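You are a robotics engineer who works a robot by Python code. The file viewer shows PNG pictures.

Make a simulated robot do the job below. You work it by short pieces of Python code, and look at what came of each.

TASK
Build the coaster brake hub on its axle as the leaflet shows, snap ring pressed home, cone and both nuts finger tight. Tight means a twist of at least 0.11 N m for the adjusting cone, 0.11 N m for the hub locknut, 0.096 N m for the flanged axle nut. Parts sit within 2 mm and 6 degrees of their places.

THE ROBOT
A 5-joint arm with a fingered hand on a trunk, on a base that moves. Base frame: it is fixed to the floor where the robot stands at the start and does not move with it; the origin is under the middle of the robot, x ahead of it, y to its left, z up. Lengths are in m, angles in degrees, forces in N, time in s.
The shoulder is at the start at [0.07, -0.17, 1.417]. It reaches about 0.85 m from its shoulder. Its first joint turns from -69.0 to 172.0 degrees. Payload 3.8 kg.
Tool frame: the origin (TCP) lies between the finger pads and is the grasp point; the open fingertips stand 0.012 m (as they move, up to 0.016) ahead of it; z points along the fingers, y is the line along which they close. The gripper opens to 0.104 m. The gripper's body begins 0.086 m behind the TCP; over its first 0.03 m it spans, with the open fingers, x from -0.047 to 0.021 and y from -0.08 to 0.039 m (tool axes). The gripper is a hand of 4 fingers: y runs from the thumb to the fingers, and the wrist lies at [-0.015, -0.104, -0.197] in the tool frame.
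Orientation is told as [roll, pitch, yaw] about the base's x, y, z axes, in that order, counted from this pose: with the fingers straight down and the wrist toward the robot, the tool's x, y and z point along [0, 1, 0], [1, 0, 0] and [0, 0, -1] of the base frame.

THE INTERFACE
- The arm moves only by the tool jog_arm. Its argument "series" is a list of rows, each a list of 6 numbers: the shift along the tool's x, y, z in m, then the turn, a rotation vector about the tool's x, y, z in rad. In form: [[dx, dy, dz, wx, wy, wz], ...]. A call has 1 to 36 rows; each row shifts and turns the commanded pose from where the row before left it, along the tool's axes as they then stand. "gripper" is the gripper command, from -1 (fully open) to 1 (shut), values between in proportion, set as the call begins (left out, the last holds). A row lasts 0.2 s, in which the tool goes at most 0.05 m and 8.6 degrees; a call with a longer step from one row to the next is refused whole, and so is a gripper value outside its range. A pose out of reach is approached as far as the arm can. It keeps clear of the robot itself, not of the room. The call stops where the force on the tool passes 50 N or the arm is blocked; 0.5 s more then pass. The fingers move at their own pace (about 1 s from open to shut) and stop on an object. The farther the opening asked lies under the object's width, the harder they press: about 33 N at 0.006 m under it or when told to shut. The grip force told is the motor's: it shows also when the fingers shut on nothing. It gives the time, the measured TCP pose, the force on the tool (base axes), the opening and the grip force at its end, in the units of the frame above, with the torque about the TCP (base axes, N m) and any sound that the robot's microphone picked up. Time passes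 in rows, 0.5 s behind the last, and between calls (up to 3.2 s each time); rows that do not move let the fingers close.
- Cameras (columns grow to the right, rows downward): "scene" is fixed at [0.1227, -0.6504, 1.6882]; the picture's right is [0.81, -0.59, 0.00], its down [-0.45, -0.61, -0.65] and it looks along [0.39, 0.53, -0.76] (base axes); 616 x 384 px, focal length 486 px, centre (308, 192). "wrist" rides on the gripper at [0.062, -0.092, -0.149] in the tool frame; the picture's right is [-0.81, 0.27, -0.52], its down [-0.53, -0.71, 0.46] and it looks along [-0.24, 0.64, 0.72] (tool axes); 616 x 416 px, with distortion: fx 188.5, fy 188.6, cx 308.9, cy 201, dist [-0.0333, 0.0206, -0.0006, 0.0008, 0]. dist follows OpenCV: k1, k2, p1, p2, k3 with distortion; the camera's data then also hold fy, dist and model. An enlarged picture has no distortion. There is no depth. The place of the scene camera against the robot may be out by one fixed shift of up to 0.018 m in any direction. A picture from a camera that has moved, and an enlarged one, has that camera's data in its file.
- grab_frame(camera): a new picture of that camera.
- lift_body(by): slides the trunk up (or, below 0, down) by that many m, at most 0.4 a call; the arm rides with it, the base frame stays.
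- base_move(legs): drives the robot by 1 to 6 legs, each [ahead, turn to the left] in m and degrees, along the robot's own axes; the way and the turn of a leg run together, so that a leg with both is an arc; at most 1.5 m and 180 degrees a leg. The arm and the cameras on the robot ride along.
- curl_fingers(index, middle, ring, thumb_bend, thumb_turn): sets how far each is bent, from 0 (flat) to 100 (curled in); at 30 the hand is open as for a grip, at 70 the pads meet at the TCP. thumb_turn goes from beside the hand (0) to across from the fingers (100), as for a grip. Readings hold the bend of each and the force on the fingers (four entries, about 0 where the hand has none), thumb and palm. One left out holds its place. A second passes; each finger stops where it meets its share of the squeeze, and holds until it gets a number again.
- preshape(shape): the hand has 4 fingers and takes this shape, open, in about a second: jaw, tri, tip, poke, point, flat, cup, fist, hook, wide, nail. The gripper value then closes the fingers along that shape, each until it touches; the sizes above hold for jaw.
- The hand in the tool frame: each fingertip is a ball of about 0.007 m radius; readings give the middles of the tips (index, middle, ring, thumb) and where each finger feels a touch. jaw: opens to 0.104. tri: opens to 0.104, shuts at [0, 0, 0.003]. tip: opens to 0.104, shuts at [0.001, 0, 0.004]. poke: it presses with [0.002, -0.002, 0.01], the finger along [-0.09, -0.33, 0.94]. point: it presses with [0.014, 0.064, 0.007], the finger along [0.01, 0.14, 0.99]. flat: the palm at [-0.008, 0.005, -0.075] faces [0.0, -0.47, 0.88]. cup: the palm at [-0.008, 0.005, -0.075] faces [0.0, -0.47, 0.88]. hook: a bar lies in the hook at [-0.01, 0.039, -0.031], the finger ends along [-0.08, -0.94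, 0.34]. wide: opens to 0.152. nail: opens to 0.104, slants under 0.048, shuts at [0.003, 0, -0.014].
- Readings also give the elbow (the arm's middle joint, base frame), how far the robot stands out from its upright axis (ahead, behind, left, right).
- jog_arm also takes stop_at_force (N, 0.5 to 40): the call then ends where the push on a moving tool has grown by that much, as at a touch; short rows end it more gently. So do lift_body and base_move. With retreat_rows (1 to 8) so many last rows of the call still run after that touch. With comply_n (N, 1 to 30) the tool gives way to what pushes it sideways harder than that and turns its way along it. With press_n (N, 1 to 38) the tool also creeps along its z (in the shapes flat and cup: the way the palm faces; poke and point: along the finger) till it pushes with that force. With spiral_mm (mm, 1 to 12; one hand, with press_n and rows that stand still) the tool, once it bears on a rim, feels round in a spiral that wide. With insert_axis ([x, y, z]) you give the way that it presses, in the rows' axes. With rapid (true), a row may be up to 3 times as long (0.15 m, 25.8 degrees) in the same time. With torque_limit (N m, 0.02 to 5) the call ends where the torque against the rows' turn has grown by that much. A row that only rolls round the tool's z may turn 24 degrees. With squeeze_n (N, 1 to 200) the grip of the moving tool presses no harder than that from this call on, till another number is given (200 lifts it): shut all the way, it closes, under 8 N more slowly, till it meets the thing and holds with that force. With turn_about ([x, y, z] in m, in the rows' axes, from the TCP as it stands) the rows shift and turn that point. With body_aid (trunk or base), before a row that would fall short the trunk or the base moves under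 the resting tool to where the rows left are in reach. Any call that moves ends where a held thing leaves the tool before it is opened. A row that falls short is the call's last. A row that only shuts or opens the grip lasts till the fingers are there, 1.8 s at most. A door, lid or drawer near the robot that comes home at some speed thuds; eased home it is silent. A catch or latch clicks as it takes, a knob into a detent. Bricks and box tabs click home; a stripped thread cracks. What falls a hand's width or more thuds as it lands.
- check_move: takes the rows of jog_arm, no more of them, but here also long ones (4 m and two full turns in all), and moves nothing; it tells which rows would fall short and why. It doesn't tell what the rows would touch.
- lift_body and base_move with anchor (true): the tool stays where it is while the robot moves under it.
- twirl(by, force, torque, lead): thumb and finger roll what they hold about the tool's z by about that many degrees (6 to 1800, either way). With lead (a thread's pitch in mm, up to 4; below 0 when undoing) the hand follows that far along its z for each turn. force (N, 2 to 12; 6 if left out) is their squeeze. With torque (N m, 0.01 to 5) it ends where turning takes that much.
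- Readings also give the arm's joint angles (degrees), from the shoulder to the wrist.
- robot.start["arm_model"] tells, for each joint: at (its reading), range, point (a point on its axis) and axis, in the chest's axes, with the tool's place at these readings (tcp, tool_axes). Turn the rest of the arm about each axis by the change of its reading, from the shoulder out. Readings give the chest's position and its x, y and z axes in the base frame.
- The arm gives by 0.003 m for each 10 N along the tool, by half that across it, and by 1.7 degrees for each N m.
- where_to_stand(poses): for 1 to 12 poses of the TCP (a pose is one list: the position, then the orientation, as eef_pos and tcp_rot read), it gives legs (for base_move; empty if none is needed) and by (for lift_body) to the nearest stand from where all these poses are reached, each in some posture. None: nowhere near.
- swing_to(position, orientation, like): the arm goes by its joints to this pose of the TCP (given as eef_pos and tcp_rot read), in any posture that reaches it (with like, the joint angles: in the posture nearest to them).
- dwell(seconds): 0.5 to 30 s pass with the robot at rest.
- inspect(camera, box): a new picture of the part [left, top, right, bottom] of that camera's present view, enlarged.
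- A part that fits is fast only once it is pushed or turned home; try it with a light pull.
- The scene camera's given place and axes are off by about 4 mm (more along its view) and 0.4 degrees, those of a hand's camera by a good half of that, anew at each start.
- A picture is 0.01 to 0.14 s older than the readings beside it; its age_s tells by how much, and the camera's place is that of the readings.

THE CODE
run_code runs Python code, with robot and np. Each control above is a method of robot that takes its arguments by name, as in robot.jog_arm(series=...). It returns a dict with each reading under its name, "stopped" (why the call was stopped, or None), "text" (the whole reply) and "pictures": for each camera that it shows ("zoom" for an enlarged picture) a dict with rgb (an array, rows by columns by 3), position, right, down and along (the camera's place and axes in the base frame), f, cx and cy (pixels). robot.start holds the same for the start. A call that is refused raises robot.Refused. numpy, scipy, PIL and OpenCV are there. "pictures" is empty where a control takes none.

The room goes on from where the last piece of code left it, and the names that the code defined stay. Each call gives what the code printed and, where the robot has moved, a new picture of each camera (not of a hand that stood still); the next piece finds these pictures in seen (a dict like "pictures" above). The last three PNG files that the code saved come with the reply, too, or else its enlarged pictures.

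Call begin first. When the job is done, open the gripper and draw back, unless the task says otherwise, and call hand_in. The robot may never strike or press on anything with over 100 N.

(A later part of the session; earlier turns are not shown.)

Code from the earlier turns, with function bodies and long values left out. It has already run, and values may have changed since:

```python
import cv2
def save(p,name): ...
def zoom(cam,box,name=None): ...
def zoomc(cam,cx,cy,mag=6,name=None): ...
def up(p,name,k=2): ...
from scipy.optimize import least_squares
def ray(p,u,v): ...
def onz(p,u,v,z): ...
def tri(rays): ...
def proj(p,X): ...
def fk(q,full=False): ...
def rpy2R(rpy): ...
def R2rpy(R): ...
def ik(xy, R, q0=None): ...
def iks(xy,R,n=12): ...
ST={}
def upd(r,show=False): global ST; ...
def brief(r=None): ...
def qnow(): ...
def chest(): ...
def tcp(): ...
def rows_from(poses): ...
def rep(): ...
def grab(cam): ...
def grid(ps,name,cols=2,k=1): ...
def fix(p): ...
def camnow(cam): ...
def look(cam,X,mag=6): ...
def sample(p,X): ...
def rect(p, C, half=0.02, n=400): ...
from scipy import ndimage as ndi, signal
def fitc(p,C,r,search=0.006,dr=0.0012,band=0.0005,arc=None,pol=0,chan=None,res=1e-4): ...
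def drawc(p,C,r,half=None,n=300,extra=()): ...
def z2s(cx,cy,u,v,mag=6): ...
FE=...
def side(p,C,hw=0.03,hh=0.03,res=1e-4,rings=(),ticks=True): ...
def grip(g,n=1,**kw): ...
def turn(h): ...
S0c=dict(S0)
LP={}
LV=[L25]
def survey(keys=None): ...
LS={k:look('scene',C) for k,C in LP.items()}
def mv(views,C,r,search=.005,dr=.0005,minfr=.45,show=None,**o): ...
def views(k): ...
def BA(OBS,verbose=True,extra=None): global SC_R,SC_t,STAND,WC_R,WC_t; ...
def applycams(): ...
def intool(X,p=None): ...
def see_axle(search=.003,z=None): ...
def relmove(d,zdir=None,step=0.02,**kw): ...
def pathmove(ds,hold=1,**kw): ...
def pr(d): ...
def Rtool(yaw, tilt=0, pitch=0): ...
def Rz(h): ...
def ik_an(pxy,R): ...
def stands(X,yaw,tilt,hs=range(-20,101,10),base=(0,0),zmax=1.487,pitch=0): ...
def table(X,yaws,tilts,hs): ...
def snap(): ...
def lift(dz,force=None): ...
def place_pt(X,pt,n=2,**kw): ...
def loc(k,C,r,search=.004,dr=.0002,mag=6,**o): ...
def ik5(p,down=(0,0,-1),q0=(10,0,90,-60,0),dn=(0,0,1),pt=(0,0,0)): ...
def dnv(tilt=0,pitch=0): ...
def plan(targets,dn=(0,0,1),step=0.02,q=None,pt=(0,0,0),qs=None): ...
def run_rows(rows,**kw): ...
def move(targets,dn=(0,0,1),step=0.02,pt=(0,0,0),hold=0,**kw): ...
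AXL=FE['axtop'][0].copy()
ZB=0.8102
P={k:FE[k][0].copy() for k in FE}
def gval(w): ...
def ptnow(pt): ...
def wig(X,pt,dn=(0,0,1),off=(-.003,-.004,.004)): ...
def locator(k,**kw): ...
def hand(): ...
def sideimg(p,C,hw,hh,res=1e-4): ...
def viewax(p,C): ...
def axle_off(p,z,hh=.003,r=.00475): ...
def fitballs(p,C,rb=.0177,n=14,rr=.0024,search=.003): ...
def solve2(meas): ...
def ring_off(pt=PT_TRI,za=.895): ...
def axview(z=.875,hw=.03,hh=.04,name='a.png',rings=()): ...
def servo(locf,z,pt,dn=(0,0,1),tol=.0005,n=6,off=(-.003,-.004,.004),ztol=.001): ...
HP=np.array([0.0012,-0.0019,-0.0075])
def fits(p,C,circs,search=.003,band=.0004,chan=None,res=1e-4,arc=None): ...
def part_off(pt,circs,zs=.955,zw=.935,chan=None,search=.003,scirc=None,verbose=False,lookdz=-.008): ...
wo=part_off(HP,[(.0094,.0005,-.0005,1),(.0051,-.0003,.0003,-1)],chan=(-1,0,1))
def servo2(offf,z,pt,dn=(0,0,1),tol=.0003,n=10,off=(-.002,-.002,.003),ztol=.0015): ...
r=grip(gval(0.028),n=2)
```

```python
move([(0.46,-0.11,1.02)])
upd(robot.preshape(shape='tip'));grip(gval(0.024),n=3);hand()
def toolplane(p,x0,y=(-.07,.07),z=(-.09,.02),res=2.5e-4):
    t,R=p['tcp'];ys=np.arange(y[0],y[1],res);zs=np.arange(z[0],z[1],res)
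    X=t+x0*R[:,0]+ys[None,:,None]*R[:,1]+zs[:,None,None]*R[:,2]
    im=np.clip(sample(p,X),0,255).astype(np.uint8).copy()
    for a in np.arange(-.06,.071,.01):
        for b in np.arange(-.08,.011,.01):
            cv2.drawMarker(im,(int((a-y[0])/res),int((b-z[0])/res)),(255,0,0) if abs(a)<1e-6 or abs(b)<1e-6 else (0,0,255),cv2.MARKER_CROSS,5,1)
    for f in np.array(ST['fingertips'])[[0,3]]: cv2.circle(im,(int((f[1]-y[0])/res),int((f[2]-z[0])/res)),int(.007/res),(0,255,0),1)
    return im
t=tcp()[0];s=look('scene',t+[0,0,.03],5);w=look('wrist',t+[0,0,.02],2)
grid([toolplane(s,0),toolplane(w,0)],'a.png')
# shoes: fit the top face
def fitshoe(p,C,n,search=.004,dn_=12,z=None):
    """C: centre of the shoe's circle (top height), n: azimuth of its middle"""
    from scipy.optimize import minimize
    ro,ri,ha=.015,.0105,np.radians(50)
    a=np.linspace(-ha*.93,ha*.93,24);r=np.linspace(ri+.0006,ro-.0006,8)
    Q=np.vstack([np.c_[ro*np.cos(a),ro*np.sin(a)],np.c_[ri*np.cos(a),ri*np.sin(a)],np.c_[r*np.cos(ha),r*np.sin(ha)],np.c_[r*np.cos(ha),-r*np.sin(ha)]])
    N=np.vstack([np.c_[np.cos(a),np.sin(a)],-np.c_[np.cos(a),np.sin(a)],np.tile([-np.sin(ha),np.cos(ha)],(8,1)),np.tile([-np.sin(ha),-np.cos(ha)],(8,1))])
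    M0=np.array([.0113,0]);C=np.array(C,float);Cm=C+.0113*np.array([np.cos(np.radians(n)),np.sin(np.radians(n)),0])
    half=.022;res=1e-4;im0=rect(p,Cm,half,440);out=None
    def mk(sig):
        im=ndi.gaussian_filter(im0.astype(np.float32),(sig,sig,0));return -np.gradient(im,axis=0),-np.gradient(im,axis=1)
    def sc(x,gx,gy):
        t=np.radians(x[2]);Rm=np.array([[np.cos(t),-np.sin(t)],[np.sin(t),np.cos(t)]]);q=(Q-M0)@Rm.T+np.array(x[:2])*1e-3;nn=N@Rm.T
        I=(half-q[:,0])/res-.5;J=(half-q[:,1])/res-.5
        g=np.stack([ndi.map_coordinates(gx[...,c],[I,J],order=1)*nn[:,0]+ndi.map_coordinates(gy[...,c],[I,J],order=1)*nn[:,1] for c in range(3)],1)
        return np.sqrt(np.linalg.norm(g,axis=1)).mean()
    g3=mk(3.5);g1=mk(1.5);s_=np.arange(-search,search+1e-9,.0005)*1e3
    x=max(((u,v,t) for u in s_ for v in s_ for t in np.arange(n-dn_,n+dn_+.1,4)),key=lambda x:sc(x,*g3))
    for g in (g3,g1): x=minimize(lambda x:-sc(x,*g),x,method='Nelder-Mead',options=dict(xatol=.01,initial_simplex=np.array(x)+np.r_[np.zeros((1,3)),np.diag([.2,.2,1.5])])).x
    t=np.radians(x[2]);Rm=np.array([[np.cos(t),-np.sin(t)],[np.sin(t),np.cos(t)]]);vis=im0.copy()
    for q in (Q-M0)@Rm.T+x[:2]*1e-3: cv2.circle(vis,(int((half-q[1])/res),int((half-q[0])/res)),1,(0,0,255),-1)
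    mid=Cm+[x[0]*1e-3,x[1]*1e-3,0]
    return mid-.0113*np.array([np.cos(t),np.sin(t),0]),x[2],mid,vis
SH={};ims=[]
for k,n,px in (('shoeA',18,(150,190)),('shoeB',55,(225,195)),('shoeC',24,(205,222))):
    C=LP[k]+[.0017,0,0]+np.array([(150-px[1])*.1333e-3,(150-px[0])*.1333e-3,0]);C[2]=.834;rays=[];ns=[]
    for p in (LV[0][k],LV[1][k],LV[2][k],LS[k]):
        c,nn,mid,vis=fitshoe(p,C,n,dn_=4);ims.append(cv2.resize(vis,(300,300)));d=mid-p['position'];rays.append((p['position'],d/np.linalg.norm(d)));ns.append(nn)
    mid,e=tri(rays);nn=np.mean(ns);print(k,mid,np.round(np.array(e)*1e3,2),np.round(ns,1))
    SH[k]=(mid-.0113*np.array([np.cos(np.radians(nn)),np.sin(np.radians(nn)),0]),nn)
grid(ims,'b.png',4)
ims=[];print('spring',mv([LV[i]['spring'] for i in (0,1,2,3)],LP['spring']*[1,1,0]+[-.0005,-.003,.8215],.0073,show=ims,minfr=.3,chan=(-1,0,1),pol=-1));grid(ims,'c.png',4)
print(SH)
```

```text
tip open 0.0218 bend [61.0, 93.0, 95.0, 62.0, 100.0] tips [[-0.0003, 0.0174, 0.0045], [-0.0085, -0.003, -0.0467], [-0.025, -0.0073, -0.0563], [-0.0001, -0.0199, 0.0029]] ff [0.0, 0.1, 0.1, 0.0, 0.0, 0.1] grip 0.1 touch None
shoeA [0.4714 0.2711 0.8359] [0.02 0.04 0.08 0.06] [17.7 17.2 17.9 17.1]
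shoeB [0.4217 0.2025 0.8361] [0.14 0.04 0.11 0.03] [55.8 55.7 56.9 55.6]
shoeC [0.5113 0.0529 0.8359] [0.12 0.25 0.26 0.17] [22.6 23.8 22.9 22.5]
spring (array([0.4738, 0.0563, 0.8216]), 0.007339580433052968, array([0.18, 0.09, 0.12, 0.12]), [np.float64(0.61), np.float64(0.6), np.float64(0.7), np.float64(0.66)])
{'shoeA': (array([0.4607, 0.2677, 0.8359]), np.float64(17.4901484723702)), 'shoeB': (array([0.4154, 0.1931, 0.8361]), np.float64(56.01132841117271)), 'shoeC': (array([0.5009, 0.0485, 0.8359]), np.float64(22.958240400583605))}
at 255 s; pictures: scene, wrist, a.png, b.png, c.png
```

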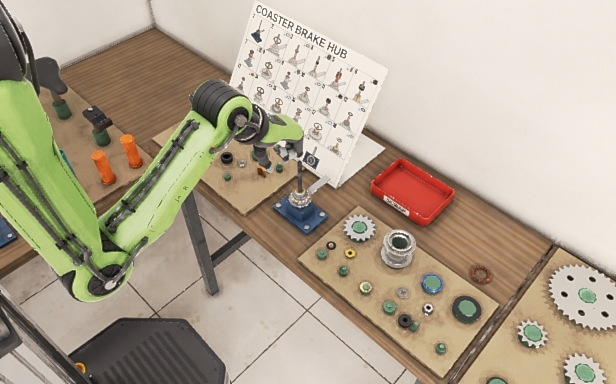

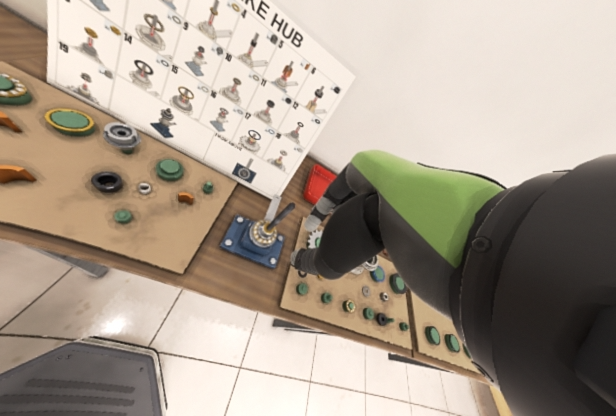

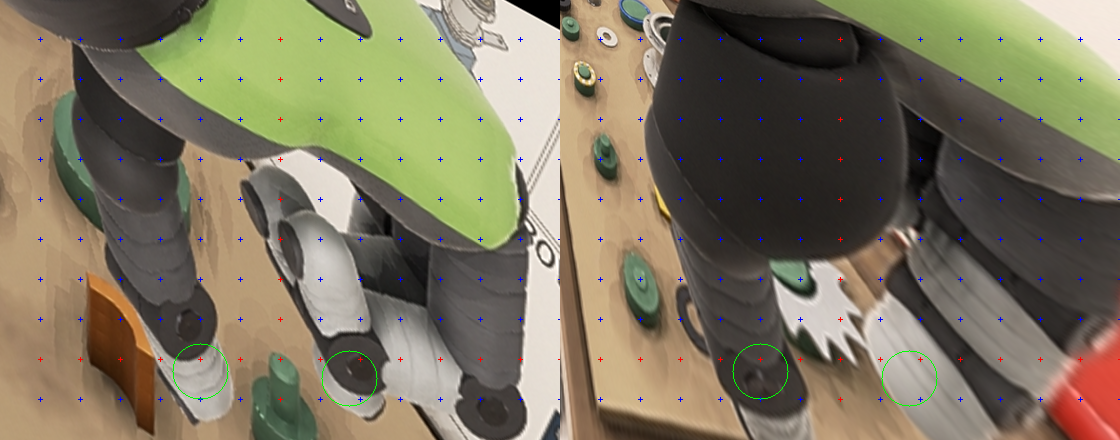

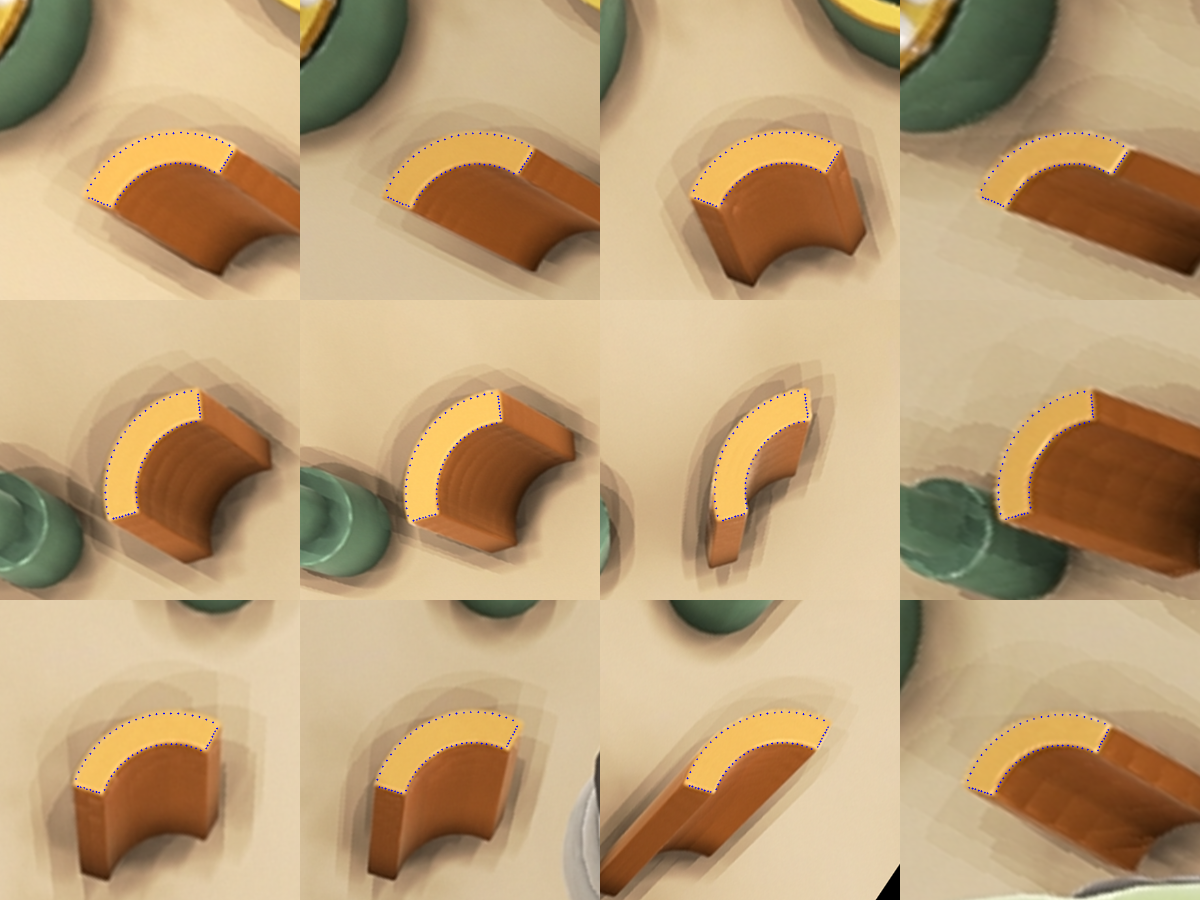

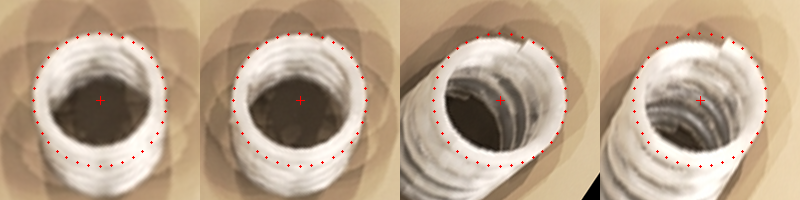

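```python
P['spring']=np.array([0.4738,0.0563,0.8216]);FE['spring']=[P['spring'],.0073,dict(chan=(-1,0,1),pol=-1)]
def shoepts(C,n):
    a=np.radians(n+np.linspace(-50,50,11));return np.vstack([np.c_[C[0]+r*np.cos(a),C[1]+r*np.sin(a)] for r in(.0105,.015)])
def disc(c,r): a=np.linspace(0,6.28,24);return np.vstack([np.c_[c[0]+rr*np.cos(a),c[1]+rr*np.sin(a)] for rr in(r,r*.6,r*.2)])
OBST={k:(shoepts(*SH[k]),.836) for k in SH}
OBST.update({'clutch':(disc(P['clutch'],.015),.8285),'driver':(disc(P['driver'],.021),.86),'peg_ret2':(disc(P['ret2'],.02),.8295),'ret1':(disc(P['ret1'],.021),.8295),'spacer':(disc((.5165,.2485),.0205),.828),'spring':(disc(P['spring'],.0073),.822)})
for n,(u,v,zt,r) in {'peg1':(*z2s(240,165,460,500),.825,.0095),'peg2':(*z2s(240,165,1083,362),.835,.009),'peg3':(*z2s(210,132,380,520),.838,.009)}.items():
    c=onz(S0c,u,v,zt);print(n,c);OBST[n]=(disc(c,r),zt)
def handcaps(a=.018,kind='tip'):
    caps=[((0,a,.0045),(.002,a+.011,-.008),.0075),((.002,a+.011,-.008),(.004,.044,-.03),.0085),((0,-a,.003),(0,-a-.009,-.014),.008),((0,-a-.009,-.014),(0,-.042,-.045),.0105)]
    if kind=='tip': caps+=[((-.009,.01,-.033),(-.01,.035,-.033),.009),((-.026,.007,-.038),(-.028,.03,-.035),.009)]
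    if kind=='tri':
        caps=[(np.array(p)+[.008,0,0],np.array(q)+[.006,0,0],r) for p,q,r in caps[:2]]+[(np.array(p)-[.009,0,0],np.array(q)-[.012,0,0],r) for p,q,r in caps[:2]]+caps[2:]+[((-.026,.007,-.038),(-.028,.03,-.035),.009)]
    if kind=='two':
        caps=[(np.array(p)+[.006,0,0],np.array(q)+[.004,0,0],r) for p,q,r in caps[:2]]+caps[2:]+[((-.011,.04,-.07),(-.011,.106,-.019),.009),((-.03,.04,-.07),(-.033,.098,-.023),.009)]
    return caps
def clear(t,R,caps,skip=()):
    out={}
    S=np.vstack([np.c_[np.linspace(p,q,8),np.full(8,r)] for p,q,r in caps]);W=t+S[:,:3]@R.T
    for k,(xy,zt) in OBST.items():
        if k in skip: continue
        d=np.hypot(np.linalg.norm(W[:,None,:2]-xy[None],axis=2),np.maximum(W[:,2:3]-zt,0))-S[:,3:4];out[k]=round(d.min()*1e3,1)
    out['leaflet']=round(((((np.array([.5625,.3334,.808])-W)@np.array([.9845*.878,.1756*.878,-.479]))-S[:,3]).min())*1e3,1)
    out['board']=round((W[:,2]-S[:,3]-ZB).min()*1e3,1)
    return sorted([(v,k) for k,v in out.items()])[:4]
def pose_at(X,h,zc,dn=(0,0,1),pt=(0,0,0),q0=(5,0,90,-55,0)):
    q,e=ik5(Rz(h).T@(np.array(X)-[0,0,zc]),(0,0,-1),q0,dn,pt);p,R=fk(q);return Rz(h)@p+[0,0,zc],Rz(h)@R,q,e
for ti in (0,-8,-12,-16):
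    for h in (20,30):
        t,R,q,e=pose_at([.4738,.0563,.819],h,1.40,dnv(ti),(0,0,.0036));print(ti,h,R2rpy(R).round(1),q.round(),round(e,4),clear(t,R,handcaps(.018),['spring']))
```

```text
peg1 [0.4387 0.0922 0.825 ]
peg2 [0.5542 0.0431 0.835 ]
peg3 [0.4141 0.2265 0.838 ]
0 20 [-0.   0.  26.6] [ -3.  -5.  91. -51.  -9.] 0.0 [(np.float64(0.4), 'board'), (np.float64(2.0), 'shoeC'), (np.float64(24.5), 'peg_ret2'), (np.float64(30.3), 'peg2')]
0 30 [ 0.  -0.  25.1] [ -8.   4.  96. -51.   7.] 0.0 [(np.float64(0.4), 'board'), (np.float64(1.2), 'shoeC'), (np.float64(24.8), 'peg_ret2'), (np.float64(30.0), 'peg1')]
-8 20 [-8.  -0.  38.2] [ -3.  -6.  91. -50. -23.] 0.0 [(np.float64(0.4), 'board'), (np.float64(9.4), 'shoeC'), (np.float64(24.2), 'peg_ret2'), (np.float64(33.7), 'peg1')]
-8 30 [-8.  -0.  36.9] [ -8.   3.  96. -50.  -8.] 0.0 [(np.float64(0.4), 'board'), (np.float64(8.8), 'shoeC'), (np.float64(24.0), 'peg_ret2'), (np.float64(33.1), 'peg1')]
-12 20 [-12.   -0.   43.5] [ -4.  -7.  91. -49. -30.] 0.0 [(np.float64(0.4), 'board'), (np.float64(11.6), 'shoeC'), (np.float64(25.6), 'peg_ret2'), (np.float64(34.9), 'peg1')]
-12 30 [-12.   -0.   42.6] [ -9.   3.  96. -49. -15.] 0.0 [(np.float64(0.4), 'board'), (np.float64(11.2), 'shoeC'), (np.float64(25.3), 'peg_ret2'), (np.float64(34.5), 'peg1')]
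-16 20 [-16.   -0.   48.4] [ -5.  -7.  91. -47. -37.] 0.0 [(np.float64(0.4), 'board'), (np.float64(13.0), 'shoeC'), (np.float64(27.9), 'peg_ret2'), (np.float64(34.0), 'peg1')]
-16 30 [-16.  -0.  48.] [ -9.   2.  96. -47. -22.] 0.0 [(np.float64(0.4), 'board'), (np.float64(12.9), 'shoeC'), (np.float64(27.7), 'peg_ret2'), (np.float64(34.2), 'peg1')]
at 255 s; pictures: none, as the robot has not moved
```

```python
PT_TIP=np.array([0.0,-0.0006,0.0036]);DN=dnv(-8)
turn(27)
lf=locator('spring')
move([(P['spring'][0],P['spring'][1],0.92),(P['spring'][0],P['spring'][1],0.855)],DN,pt=PT_TIP);rep()
X=servo(lf,0.838,PT_TIP,DN,tol=.0007)
move([(X[0],X[1],0.8187)],DN,pt=PT_TIP,step=.003,stop_at_force=2);rep();hand()
c=lf();print('spring top in tool',intool(c),'err',(c-ptnow(PT_TIP))*1e3)
grid([drawc(lf.w,lf.c,lf.r,half=.02,n=400),look('wrist',tcp()[0],5),look('scene',tcp()[0],6)],'a.png')
```

```text
chest [0.0003 0.0002 1.4331] heading 27.03 [0.0002, 0.0009, 27.0]
t 258.4 tcp [0.4735 0.0575 0.8584] [-7.8  0.2 37. ] eef [0.4738 0.0571 0.8576] q [ -6.4   0.2  95.  -51.1 -12.5] F [0.1, -0.2, -0.7] open 0.0236 grip 0.1 
  servo err [  3.79  -2.74 -16.86]
  servo err [ 0.48  3.47 -0.59]
  servo err [-7.63 -4.6   0.06]
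  servo err [5.58 5.43 0.19]
  servo err [-5.9  -4.62  0.11]
  servo err [ 6.53  4.51 -0.88]
  servo err [-6.69 -4.91 -0.83]
STOPPED: stopped in row 8: the force on the tool changed by as much as was asked; the commanded pos
t 265.5 tcp [0.4706 0.055  0.8216] [-8.  -0.1 37.1] eef [0.4719 0.0538 0.8213] q [ -6.    0.3  87.1 -43.3 -12.6] F [0.3, 1.2, 0.2] open 0.0244 grip 0.1 stopped in row 8: the force on the tool changed by as much as was asked; the commanded pose now lies on the row's line, as far along as the tool got
tip open 0.0244 bend [61.0, 93.0, 95.0, 61.0, 100.0] tips [[-0.0003, 0.0189, 0.0037], [-0.0085, -0.003, -0.0467], [-0.025, -0.0073, -0.0563], [-0.0001, -0.0199, 0.0029]] ff [0.0, 0.0, 0.0, 0.1, 0.5, 0.0] grip 0.1 touch [None, None, None, [0.0039, -0.0226, 0.0117]]
spring top in tool [-0.0006  0.0089  0.0001] err [7.6517 5.7085 3.5812]
at 266 s; pictures: scene, wrist, a.png
```

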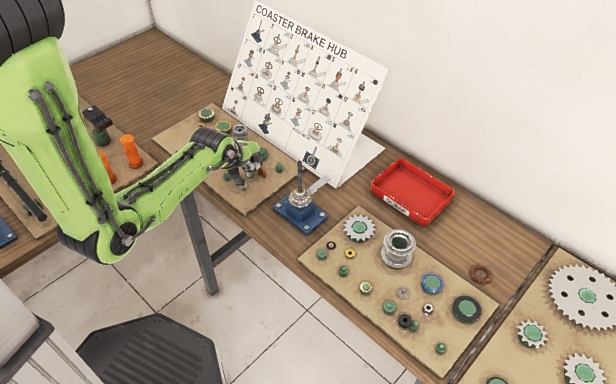

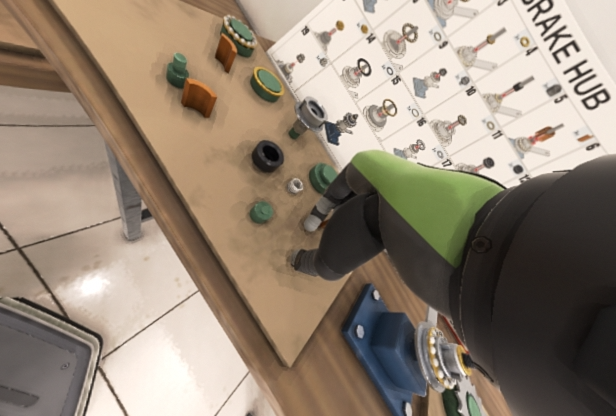

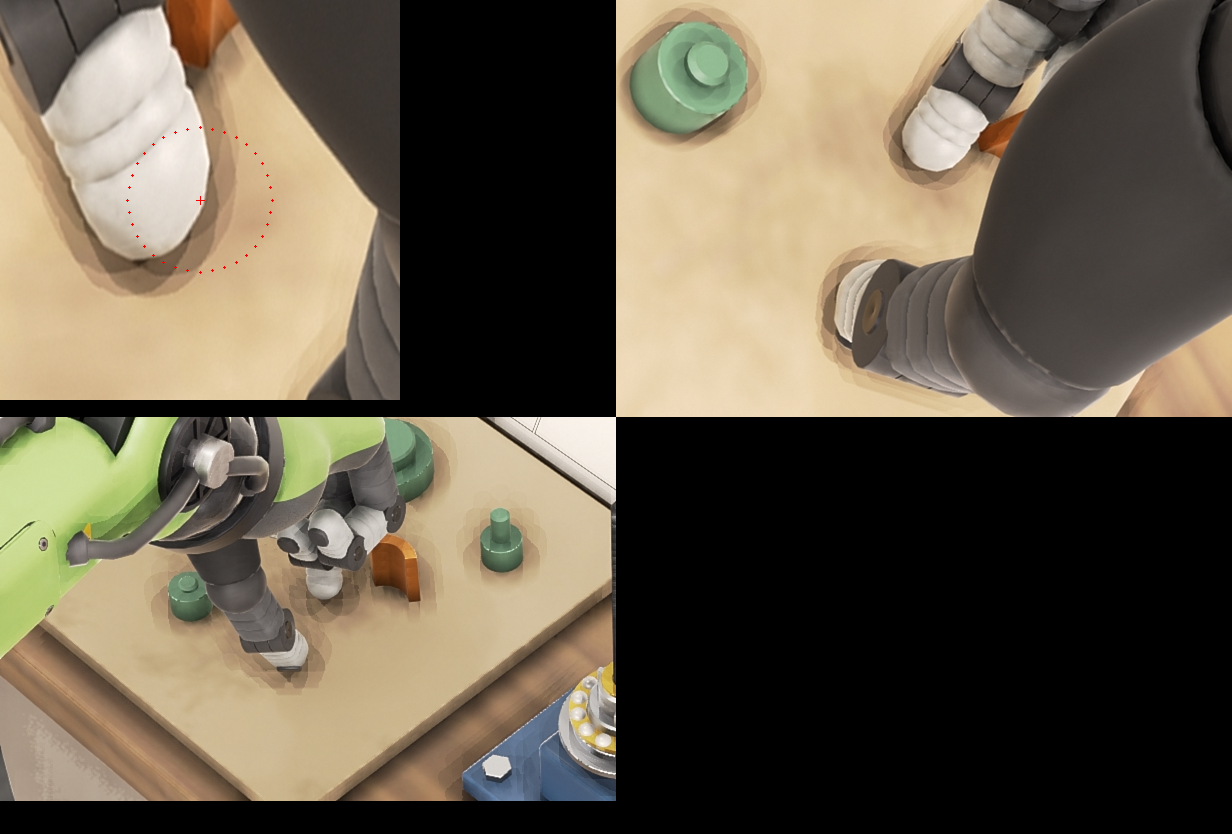

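```python
p0=ptnow(PT_TIP);move([p0+[0,0,.06]],DN,pt=PT_TIP,step=.01)
move([(0.45,0.04,0.93)]);rep()
g=grab('wrist');g['cam']='wrist';fix(g)
w=look('wrist',(0.495,0.11,0.82),4);w2=look('wrist',(0.495,0.11,0.82))
move([(0.40,-0.02,0.97)]);rep()
s=look('scene',(0.495,0.11,0.82));w3=look('wrist',(0.495,0.11,0.82))
grid([w,s,rect(w2,(0.495,0.11,0.8216),.04,400),rect(w3,(0.495,0.11,0.8216),.04,400)],'a.png')
```

```text
t 268.2 tcp [0.4516 0.0405 0.9303] [ 0.1  0.3 24.2] eef [0.4522 0.0403 0.9315] q [-11.    2.4 113.8 -66.2   4.1] F [0.2, 0.2, 0.0] open 0.0244 grip 0.0 
t 269.7 tcp [ 0.4001 -0.0202  0.9708] [-0.  -0.3 18.8] eef [ 0.4011 -0.0209  0.971 ] q [-23.7  10.  130.8 -70.5  15.2] F [0.1, -0.5, -0.5] open 0.0244 grip 0.1
at 270 s; pictures: scene, wrist, a.png
```

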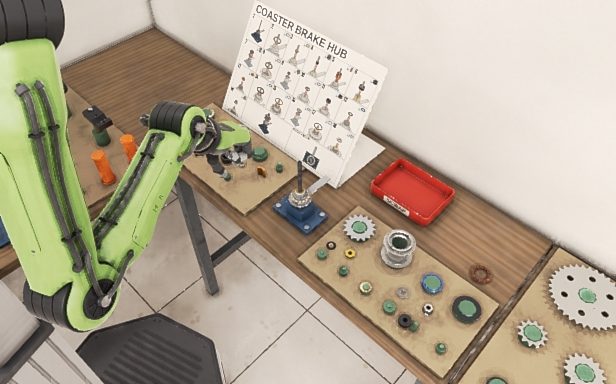

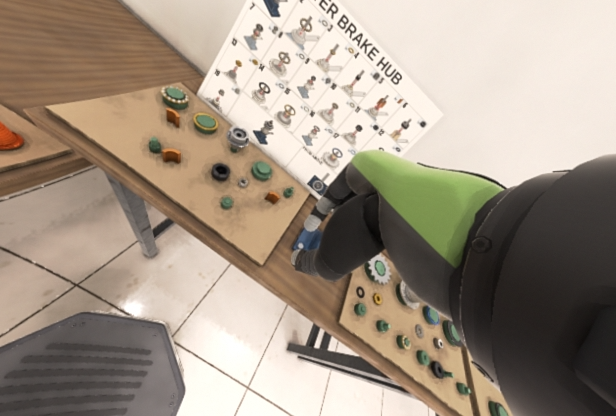

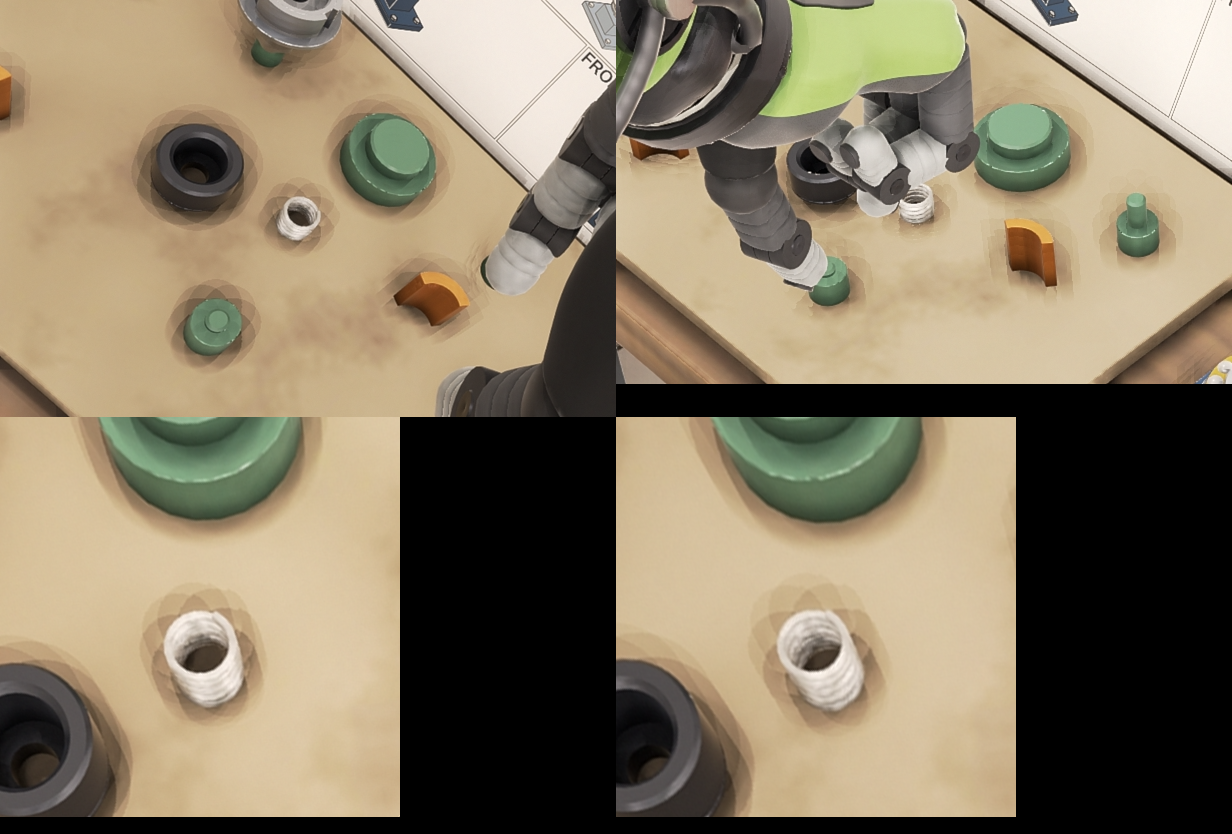

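```python
ims=[];C,r_,e,fr=mv([w2,w3],(0.4895,0.1105,0.8216),.0073,show=ims,minfr=.3,chan=(-1,0,1),pol=-1);print(C,r_,e,fr)
C=fitc(w2,(0.4895,0.1105,0.8216),.0073,chan=(-1,0,1),pol=-1)[0];print(C)
P['spring']=C;FE['spring'][0]=C;OBST['spring']=(disc(C,.0073),.822)
def locator(k,minfr=.45,**kw):
    def f():
        C,r,o=FE[k];c,rr,fr,w=loc(k,C,r,**{**o,**kw});f.w=w;f.c=c;f.r=rr;f.fr=fr
        if fr<minfr or np.linalg.norm(c-C)>.0036:
            save(w,'weak.png');raise RuntimeError('weak fit %s %.2f %s'%(k,fr,c-C))
        return c
    return f
for kind in('tip','tri'):
    t,R,q,e=pose_at([C[0],C[1],.8195],27,1.433,dnv(0),(0,0,.0036));print(kind,R2rpy(R).round(1),q.round(),clear(t,R,handcaps(.018,kind),['spring']))
```

```text
[0.4871 0.1092 0.8249] 0.007296804543971593 [0.06 0.06] [np.float64(0.6), np.float64(0.49)]
[0.489  0.1098 0.8216]
tip [ 0.  -0.  31.1] [  1.  -3.  80. -44.  -5.] [(np.float64(0.9), 'board'), (np.float64(5.1), 'peg_ret2'), (np.float64(11.2), 'peg1'), (np.float64(15.0), 'driver')]
tri [ 0.  -0.  31.1] [  1.  -3.  80. -44.  -5.] [(np.float64(-2.9), 'peg_ret2'), (np.float64(0.9), 'board'), (np.float64(10.7), 'driver'), (np.float64(11.2), 'peg1')]
at 270 s; pictures: none, as the robot has not moved
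```

```python
lf=locator('spring',minfr=.35);DN=dnv(0)
move([(P['spring'][0],P['spring'][1],0.92),(P['spring'][0],P['spring'][1],0.855)],DN,pt=PT_TIP);rep()
X=servo(lf,0.836,PT_TIP,DN,tol=.0007)
move([(X[0],X[1],0.8192)],DN,pt=PT_TIP,step=.003,stop_at_force=2);rep();hand()
c=lf();print('spring top in tool',intool(c),'err',(c-ptnow(PT_TIP))*1e3)
grid([drawc(lf.w,lf.c,lf.r,half=.02,n=400),look('wrist',tcp()[0],5),look('scene',tcp()[0],6)],'a.png')
```

```text
t 272.7 tcp [0.4894 0.1092 0.858 ] [-0.1  0.2 31.4] eef [0.4904 0.1079 0.8573] q [  0.3  -3.2  87.9 -51.5  -5.5] F [0.6, 0.4, 0.5] open 0.0244 grip 0.0 
  servo err [  0.11   1.47 -18.38]
  servo err [-0.3  -0.91  0.51]
  servo err [-1.25 -0.63  0.32]
  servo err [-0.95 -0.94 -0.9 ]
  servo err [ 1.15 -0.44  0.07]
  servo err [ 0.69  0.8  -0.42]
  servo err [-0.36 -0.48  0.25]
t 279.5 tcp [0.4878 0.1099 0.8223] [-0.2 -0.3 31.3] eef [0.4885 0.1093 0.8233] q [  1.1  -3.1  79.5 -43.4  -5.4] F [-1.0, 0.4, -0.4] open 0.0244 grip 0.0 
tip open 0.0244 bend [61.0, 93.0, 95.0, 61.0, 100.0] tips [[-0.0003, 0.0189, 0.0037], [-0.0085, -0.003, -0.0467], [-0.025, -0.0073, -0.0563], [-0.0001, -0.0199, 0.0029]] ff [0.0, 0.0, 0.0, 0.0, 0.0, 0.1] grip 0.0 touch None
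spring top in tool [-0.0003  0.0003  0.0007] err [0.851  0.2214 2.8823]
at 280 s; pictures: scene, wrist, a.png
```

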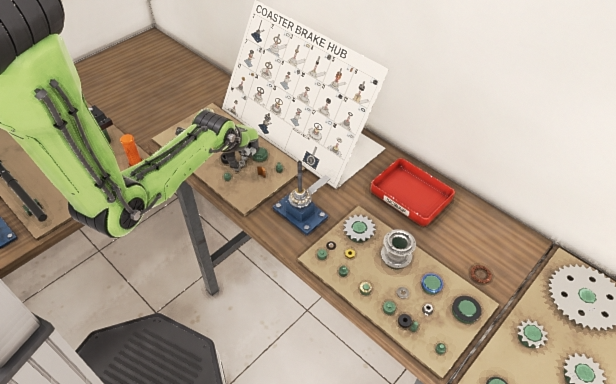

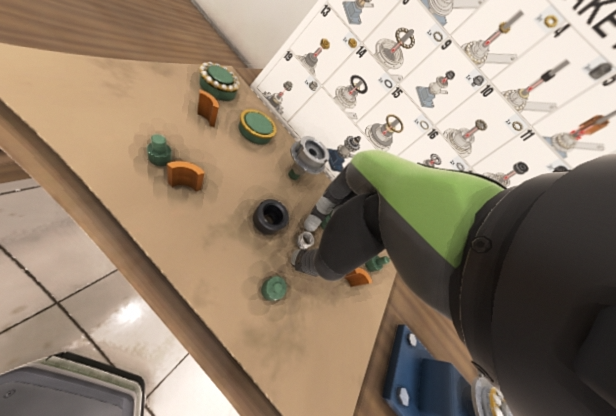

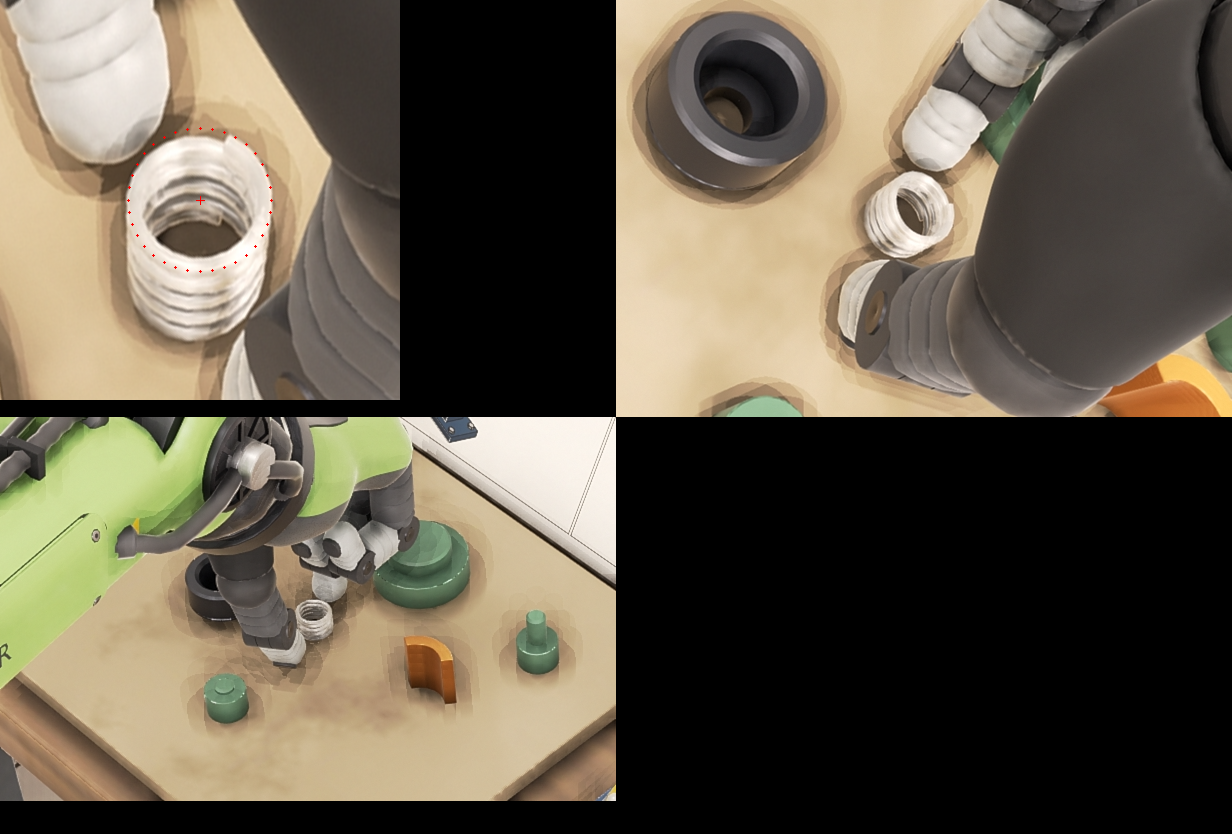

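```python
grip(1,n=3,squeeze_n=4);hand();a=look('wrist',tcp()[0],6)
p0=tcp()[0];move([p0+[0,0,.03]],step=.008);hand();b=look('wrist',tcp()[0],6)
grid([a,b,look('scene',tcp()[0],6)],'a.png')
if ST['opening']>0.008 and ST['grip_force']>1.5:
    move([p0+[0,0,.08],(0.47,0.06,1.03)]);turn(7.3);hand()
    HP=np.array([0.0,-0.0006,0.0007])
    move([(AXL[0],AXL[1],1.01),(AXL[0],AXL[1],0.990)],pt=HP,step=.01,hold=1);rep();hand()
    s,w=axview(.98,.02,.025,'b.png')
```

```text
tip open 0.0093 bend [65.0, 96.0, 99.0, 66.0, 100.0] tips [[0.0004, 0.0116, 0.0038], [-0.0084, -0.003, -0.0511], [-0.0246, -0.0053, -0.0612], [-0.0003, -0.0129, 0.0031]] ff [4.6, 0.1, 0.0, 0.1, 4.6, 0.1] grip 4.3 touch [[0.0, 0.0073, 0.0046], None, None, [0.0, -0.0071, 0.003]]
tip open 0.0093 bend [65.0, 98.0, 100.0, 66.0, 100.0] tips [[0.0004, 0.0116, 0.0038], [-0.0079, -0.0029, -0.0546], [-0.0254, -0.0059, -0.0619], [-0.0003, -0.0129, 0.0031]] ff [4.5, 0.1, 0.1, 0.0, 4.5, 0.1] grip 4.0 touch [[-0.0003, 0.0068, 0.0038], None, None, [0.0005, -0.0065, 0.0025]]
chest [-0.0009 -0.0001  1.433 ] heading 7.13 [0.0011, -0.0024, 7.2]
tip open 0.0068 bend [64.0, 97.0, 99.0, 67.0, 100.0] tips [[0.0007, 0.0118, 0.0051], [-0.0074, -0.0033, -0.0542], [-0.0249, -0.0057, -0.061], [0.0007, -0.0136, 0.003]] ff [3.3, 0.1, 0.0, 0.0, 3.5, 0.0] grip 2.7 touch [[0.0, 0.0074, 0.0048], None, None, [-0.0003, -0.0068, 0.0036]]
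t 289.0 tcp [ 0.5212 -0.0905  0.9906] [0.1 0.1 6.9] eef [ 0.5229 -0.0917  0.9909] q [  5.5   0.1 108.9 -77.5   0.3] F [0.1, -0.9, 0.1] open 0.006 grip 3.0 
tip open 0.006 bend [65.0, 97.0, 99.0, 68.0, 100.0] tips [[0.0007, 0.0118, 0.0051], [-0.0074, -0.0033, -0.0542], [-0.0249, -0.0057, -0.061], [-0.0001, -0.0131, 0.0048]] ff [3.6, 0.0, 0.0, 0.0, 3.8, 0.1] grip 3.0 touch [[0.0006, 0.007, 0.0044], None, None, [-0.0009, -0.0071, 0.0035]]
at 289 s; pictures: scene, wrist, a.png, b.png
```

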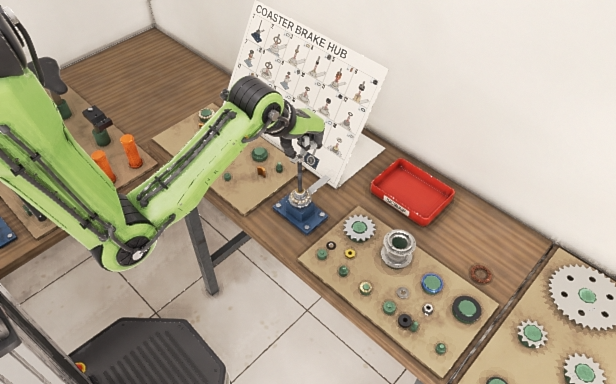

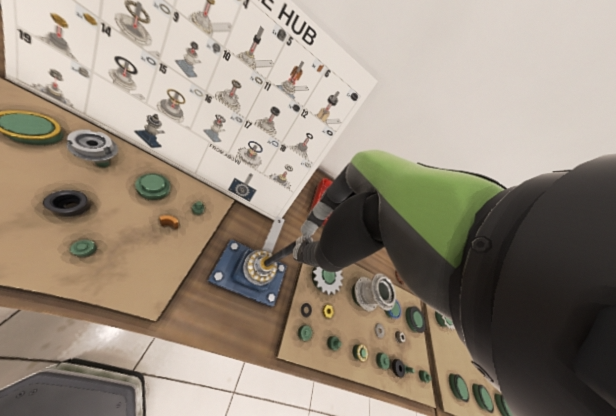

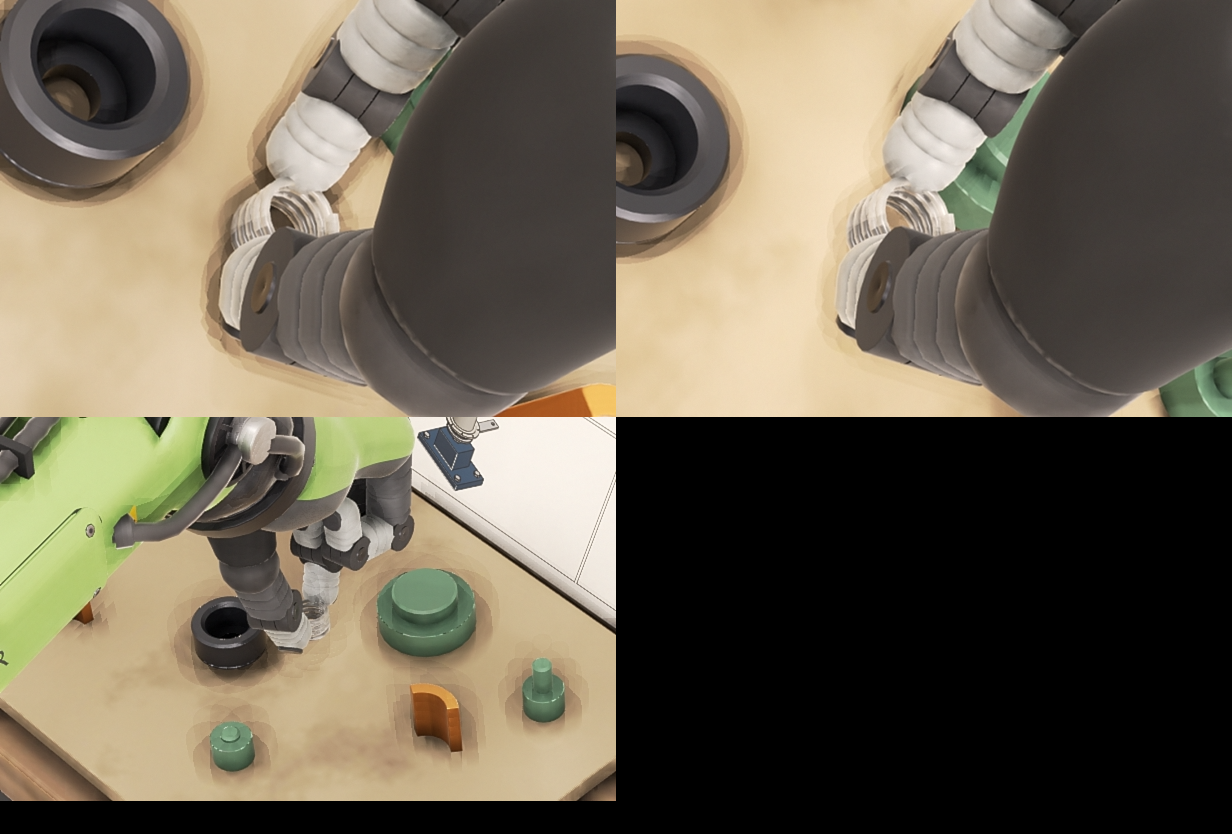

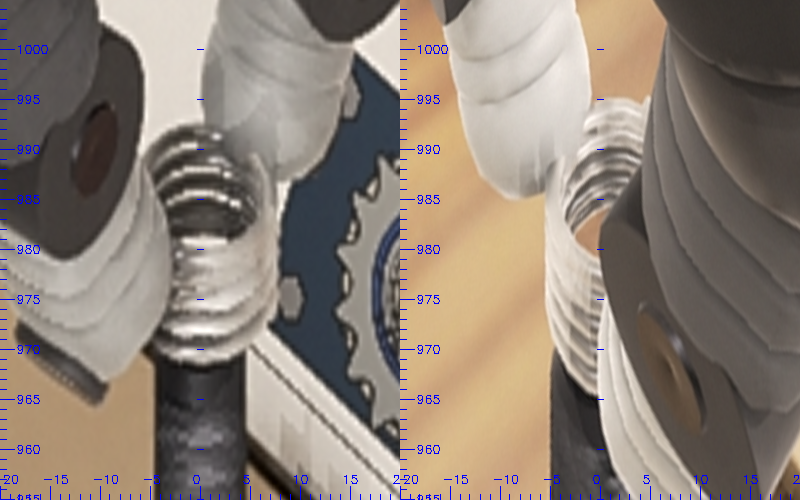

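```python
Xn=ptnow(HP);move([Xn+[.0006,.002,-.0015]],pt=HP,hold=1);rep();hand()
s,w=axview(.975,.02,.02,'b.png')
```

```text
t 289.7 tcp [ 0.5229 -0.089   0.9893] [-0.2 -0.3  7.5] eef [ 0.5233 -0.0897  0.9898] q [  5.5  -0.1 108.5 -76.7  -0.4] F [0.3, -0.2, 0.2] open 0.0062 grip 2.8 
tip open 0.0062 bend [65.0, 97.0, 99.0, 68.0, 100.0] tips [[0.0007, 0.0118, 0.0051], [-0.0074, -0.0033, -0.0542], [-0.0249, -0.0057, -0.061], [-0.0001, -0.0131, 0.0048]] ff [3.6, 0.0, 0.1, 0.0, 3.8, 0.1] grip 2.8 touch [[-0.0001, 0.0065, 0.0037], None, None, [-0.0009, -0.0068, 0.0039]]
at 290 s; pictures: scene, wrist, b.png
```

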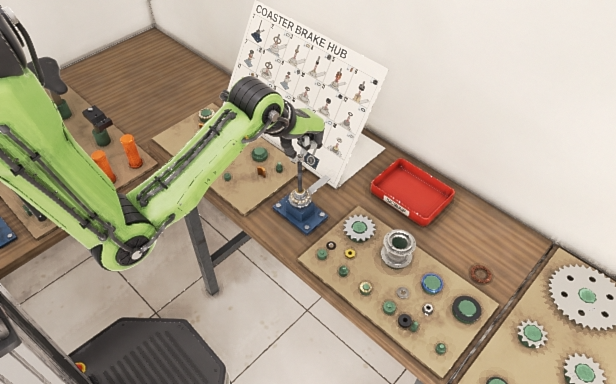

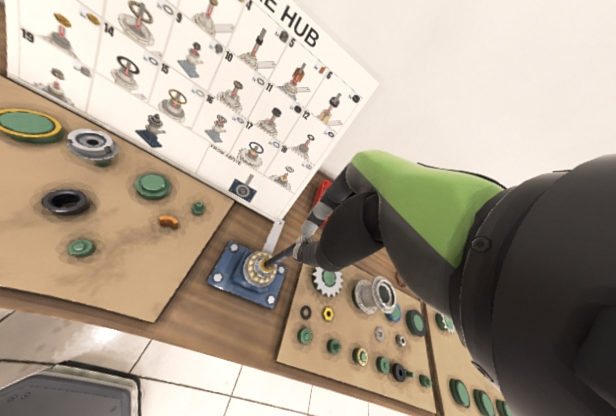

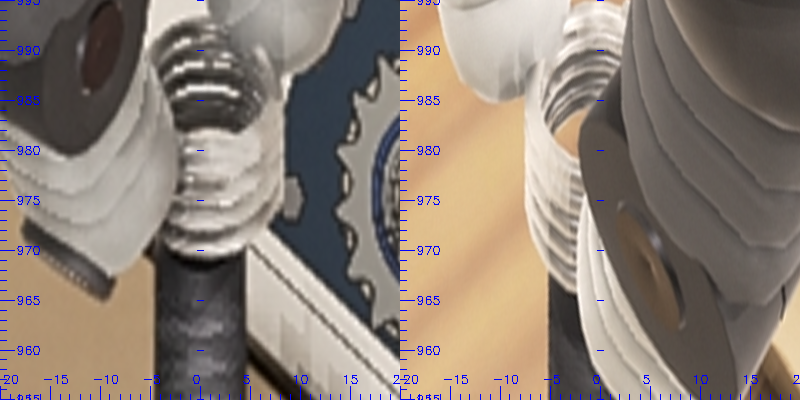

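```python
Xn=ptnow(HP);move([Xn+[-.00045,.0006,-.002]],pt=HP)
lift(-0.0095,1.5);rep();hand()
s,w=axview(.968,.02,.02,'b.png')
```

```text
t 291.4 tcp [ 0.5224 -0.0872  0.9778] [0.1 0.  7.4] eef [ 0.5236 -0.087   0.9776] q [  5.5  -0.3 107.8 -76.3  -0.3] F [0.4, -1.2, -0.3] open 0.0086 grip 2.7 
tip open 0.0086 bend [65.0, 97.0, 99.0, 66.0, 100.0] tips [[0.0007, 0.0118, 0.0051], [-0.0074, -0.0033, -0.0542], [-0.0249, -0.0057, -0.061], [0.0009, -0.0134, 0.0028]] ff [4.0, 0.0, 0.0, 0.0, 3.8, 0.1] grip 2.7 touch [[-0.0005, 0.0071, 0.0038], None, None, [-0.0004, -0.007, 0.0036]]
at 291 s; pictures: scene, wrist, b.png
```

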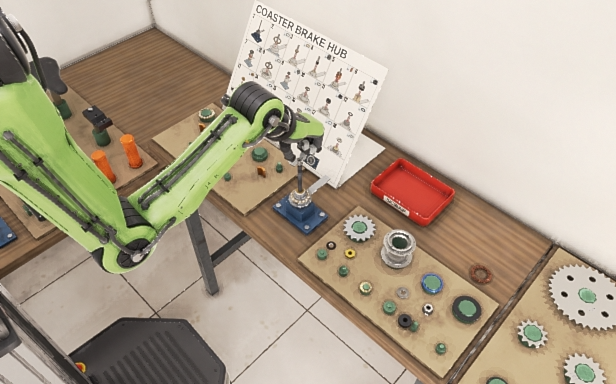

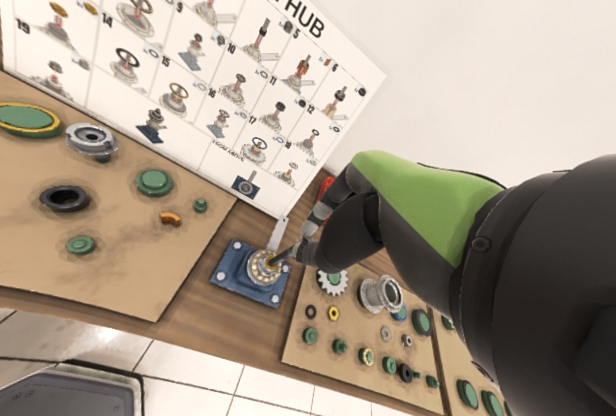

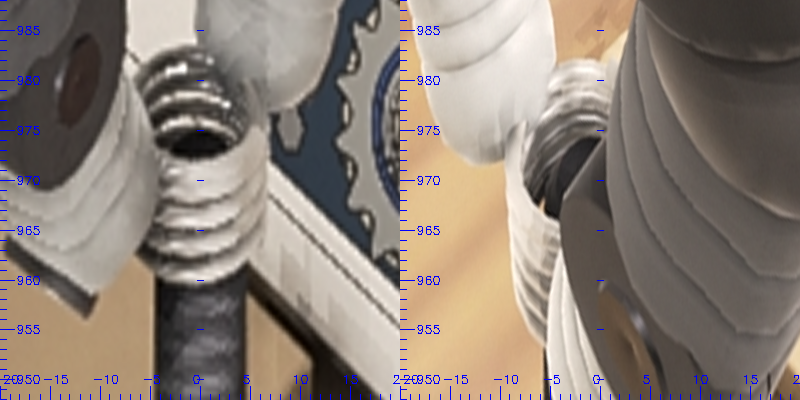

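```python
Xn=ptnow(HP);move([Xn+[0,-.0013,-.003]],pt=HP,step=.001,stop_at_force=2);rep();hand()
r=grip(gval(0.026),n=2);hand()
lift(0.03);rep()
s,w=axview(.885)
```

```text
t 292.6 tcp [ 0.5218 -0.0888  0.9744] [-0.   0.2  7.3] eef [ 0.5224 -0.0892  0.9755] q [  5.3  -0.1 107.4 -75.9  -0.2] F [-0.6, 0.0, 0.3] open 0.0085 grip 3.1 
tip open 0.0085 bend [65.0, 97.0, 99.0, 66.0, 100.0] tips [[0.0011, 0.0117, 0.0037], [-0.0074, -0.0033, -0.0542], [-0.0249, -0.0057, -0.061], [0.0018, -0.0141, 0.0022]] ff [3.6, 0.1, 0.0, 0.0, 3.7, 0.1] grip 3.1 touch [[0.0005, 0.0073, 0.0046], None, None, [0.0005, -0.0083, 0.0033]]
tip open 0.023 bend [58.0, 93.0, 95.0, 61.0, 100.0] tips [[-0.0001, 0.0205, 0.0049], [-0.0078, -0.0042, -0.0471], [-0.025, -0.0074, -0.0556], [-0.0005, -0.0217, 0.0032]] ff [0.0, 0.1, 0.0, 0.0, 0.0, 0.1] grip 0.0 touch None
t 295.2 tcp [ 0.524  -0.0898  1.0043] [-0.   0.   7.3] eef [ 0.5227 -0.0901  1.0041] q [  5.6  -0.1 107.9 -76.5  -0.2] F [0.8, -0.3, 1.0] open 0.023 grip 0.1
at 295 s; pictures: scene, wrist, a.png
```

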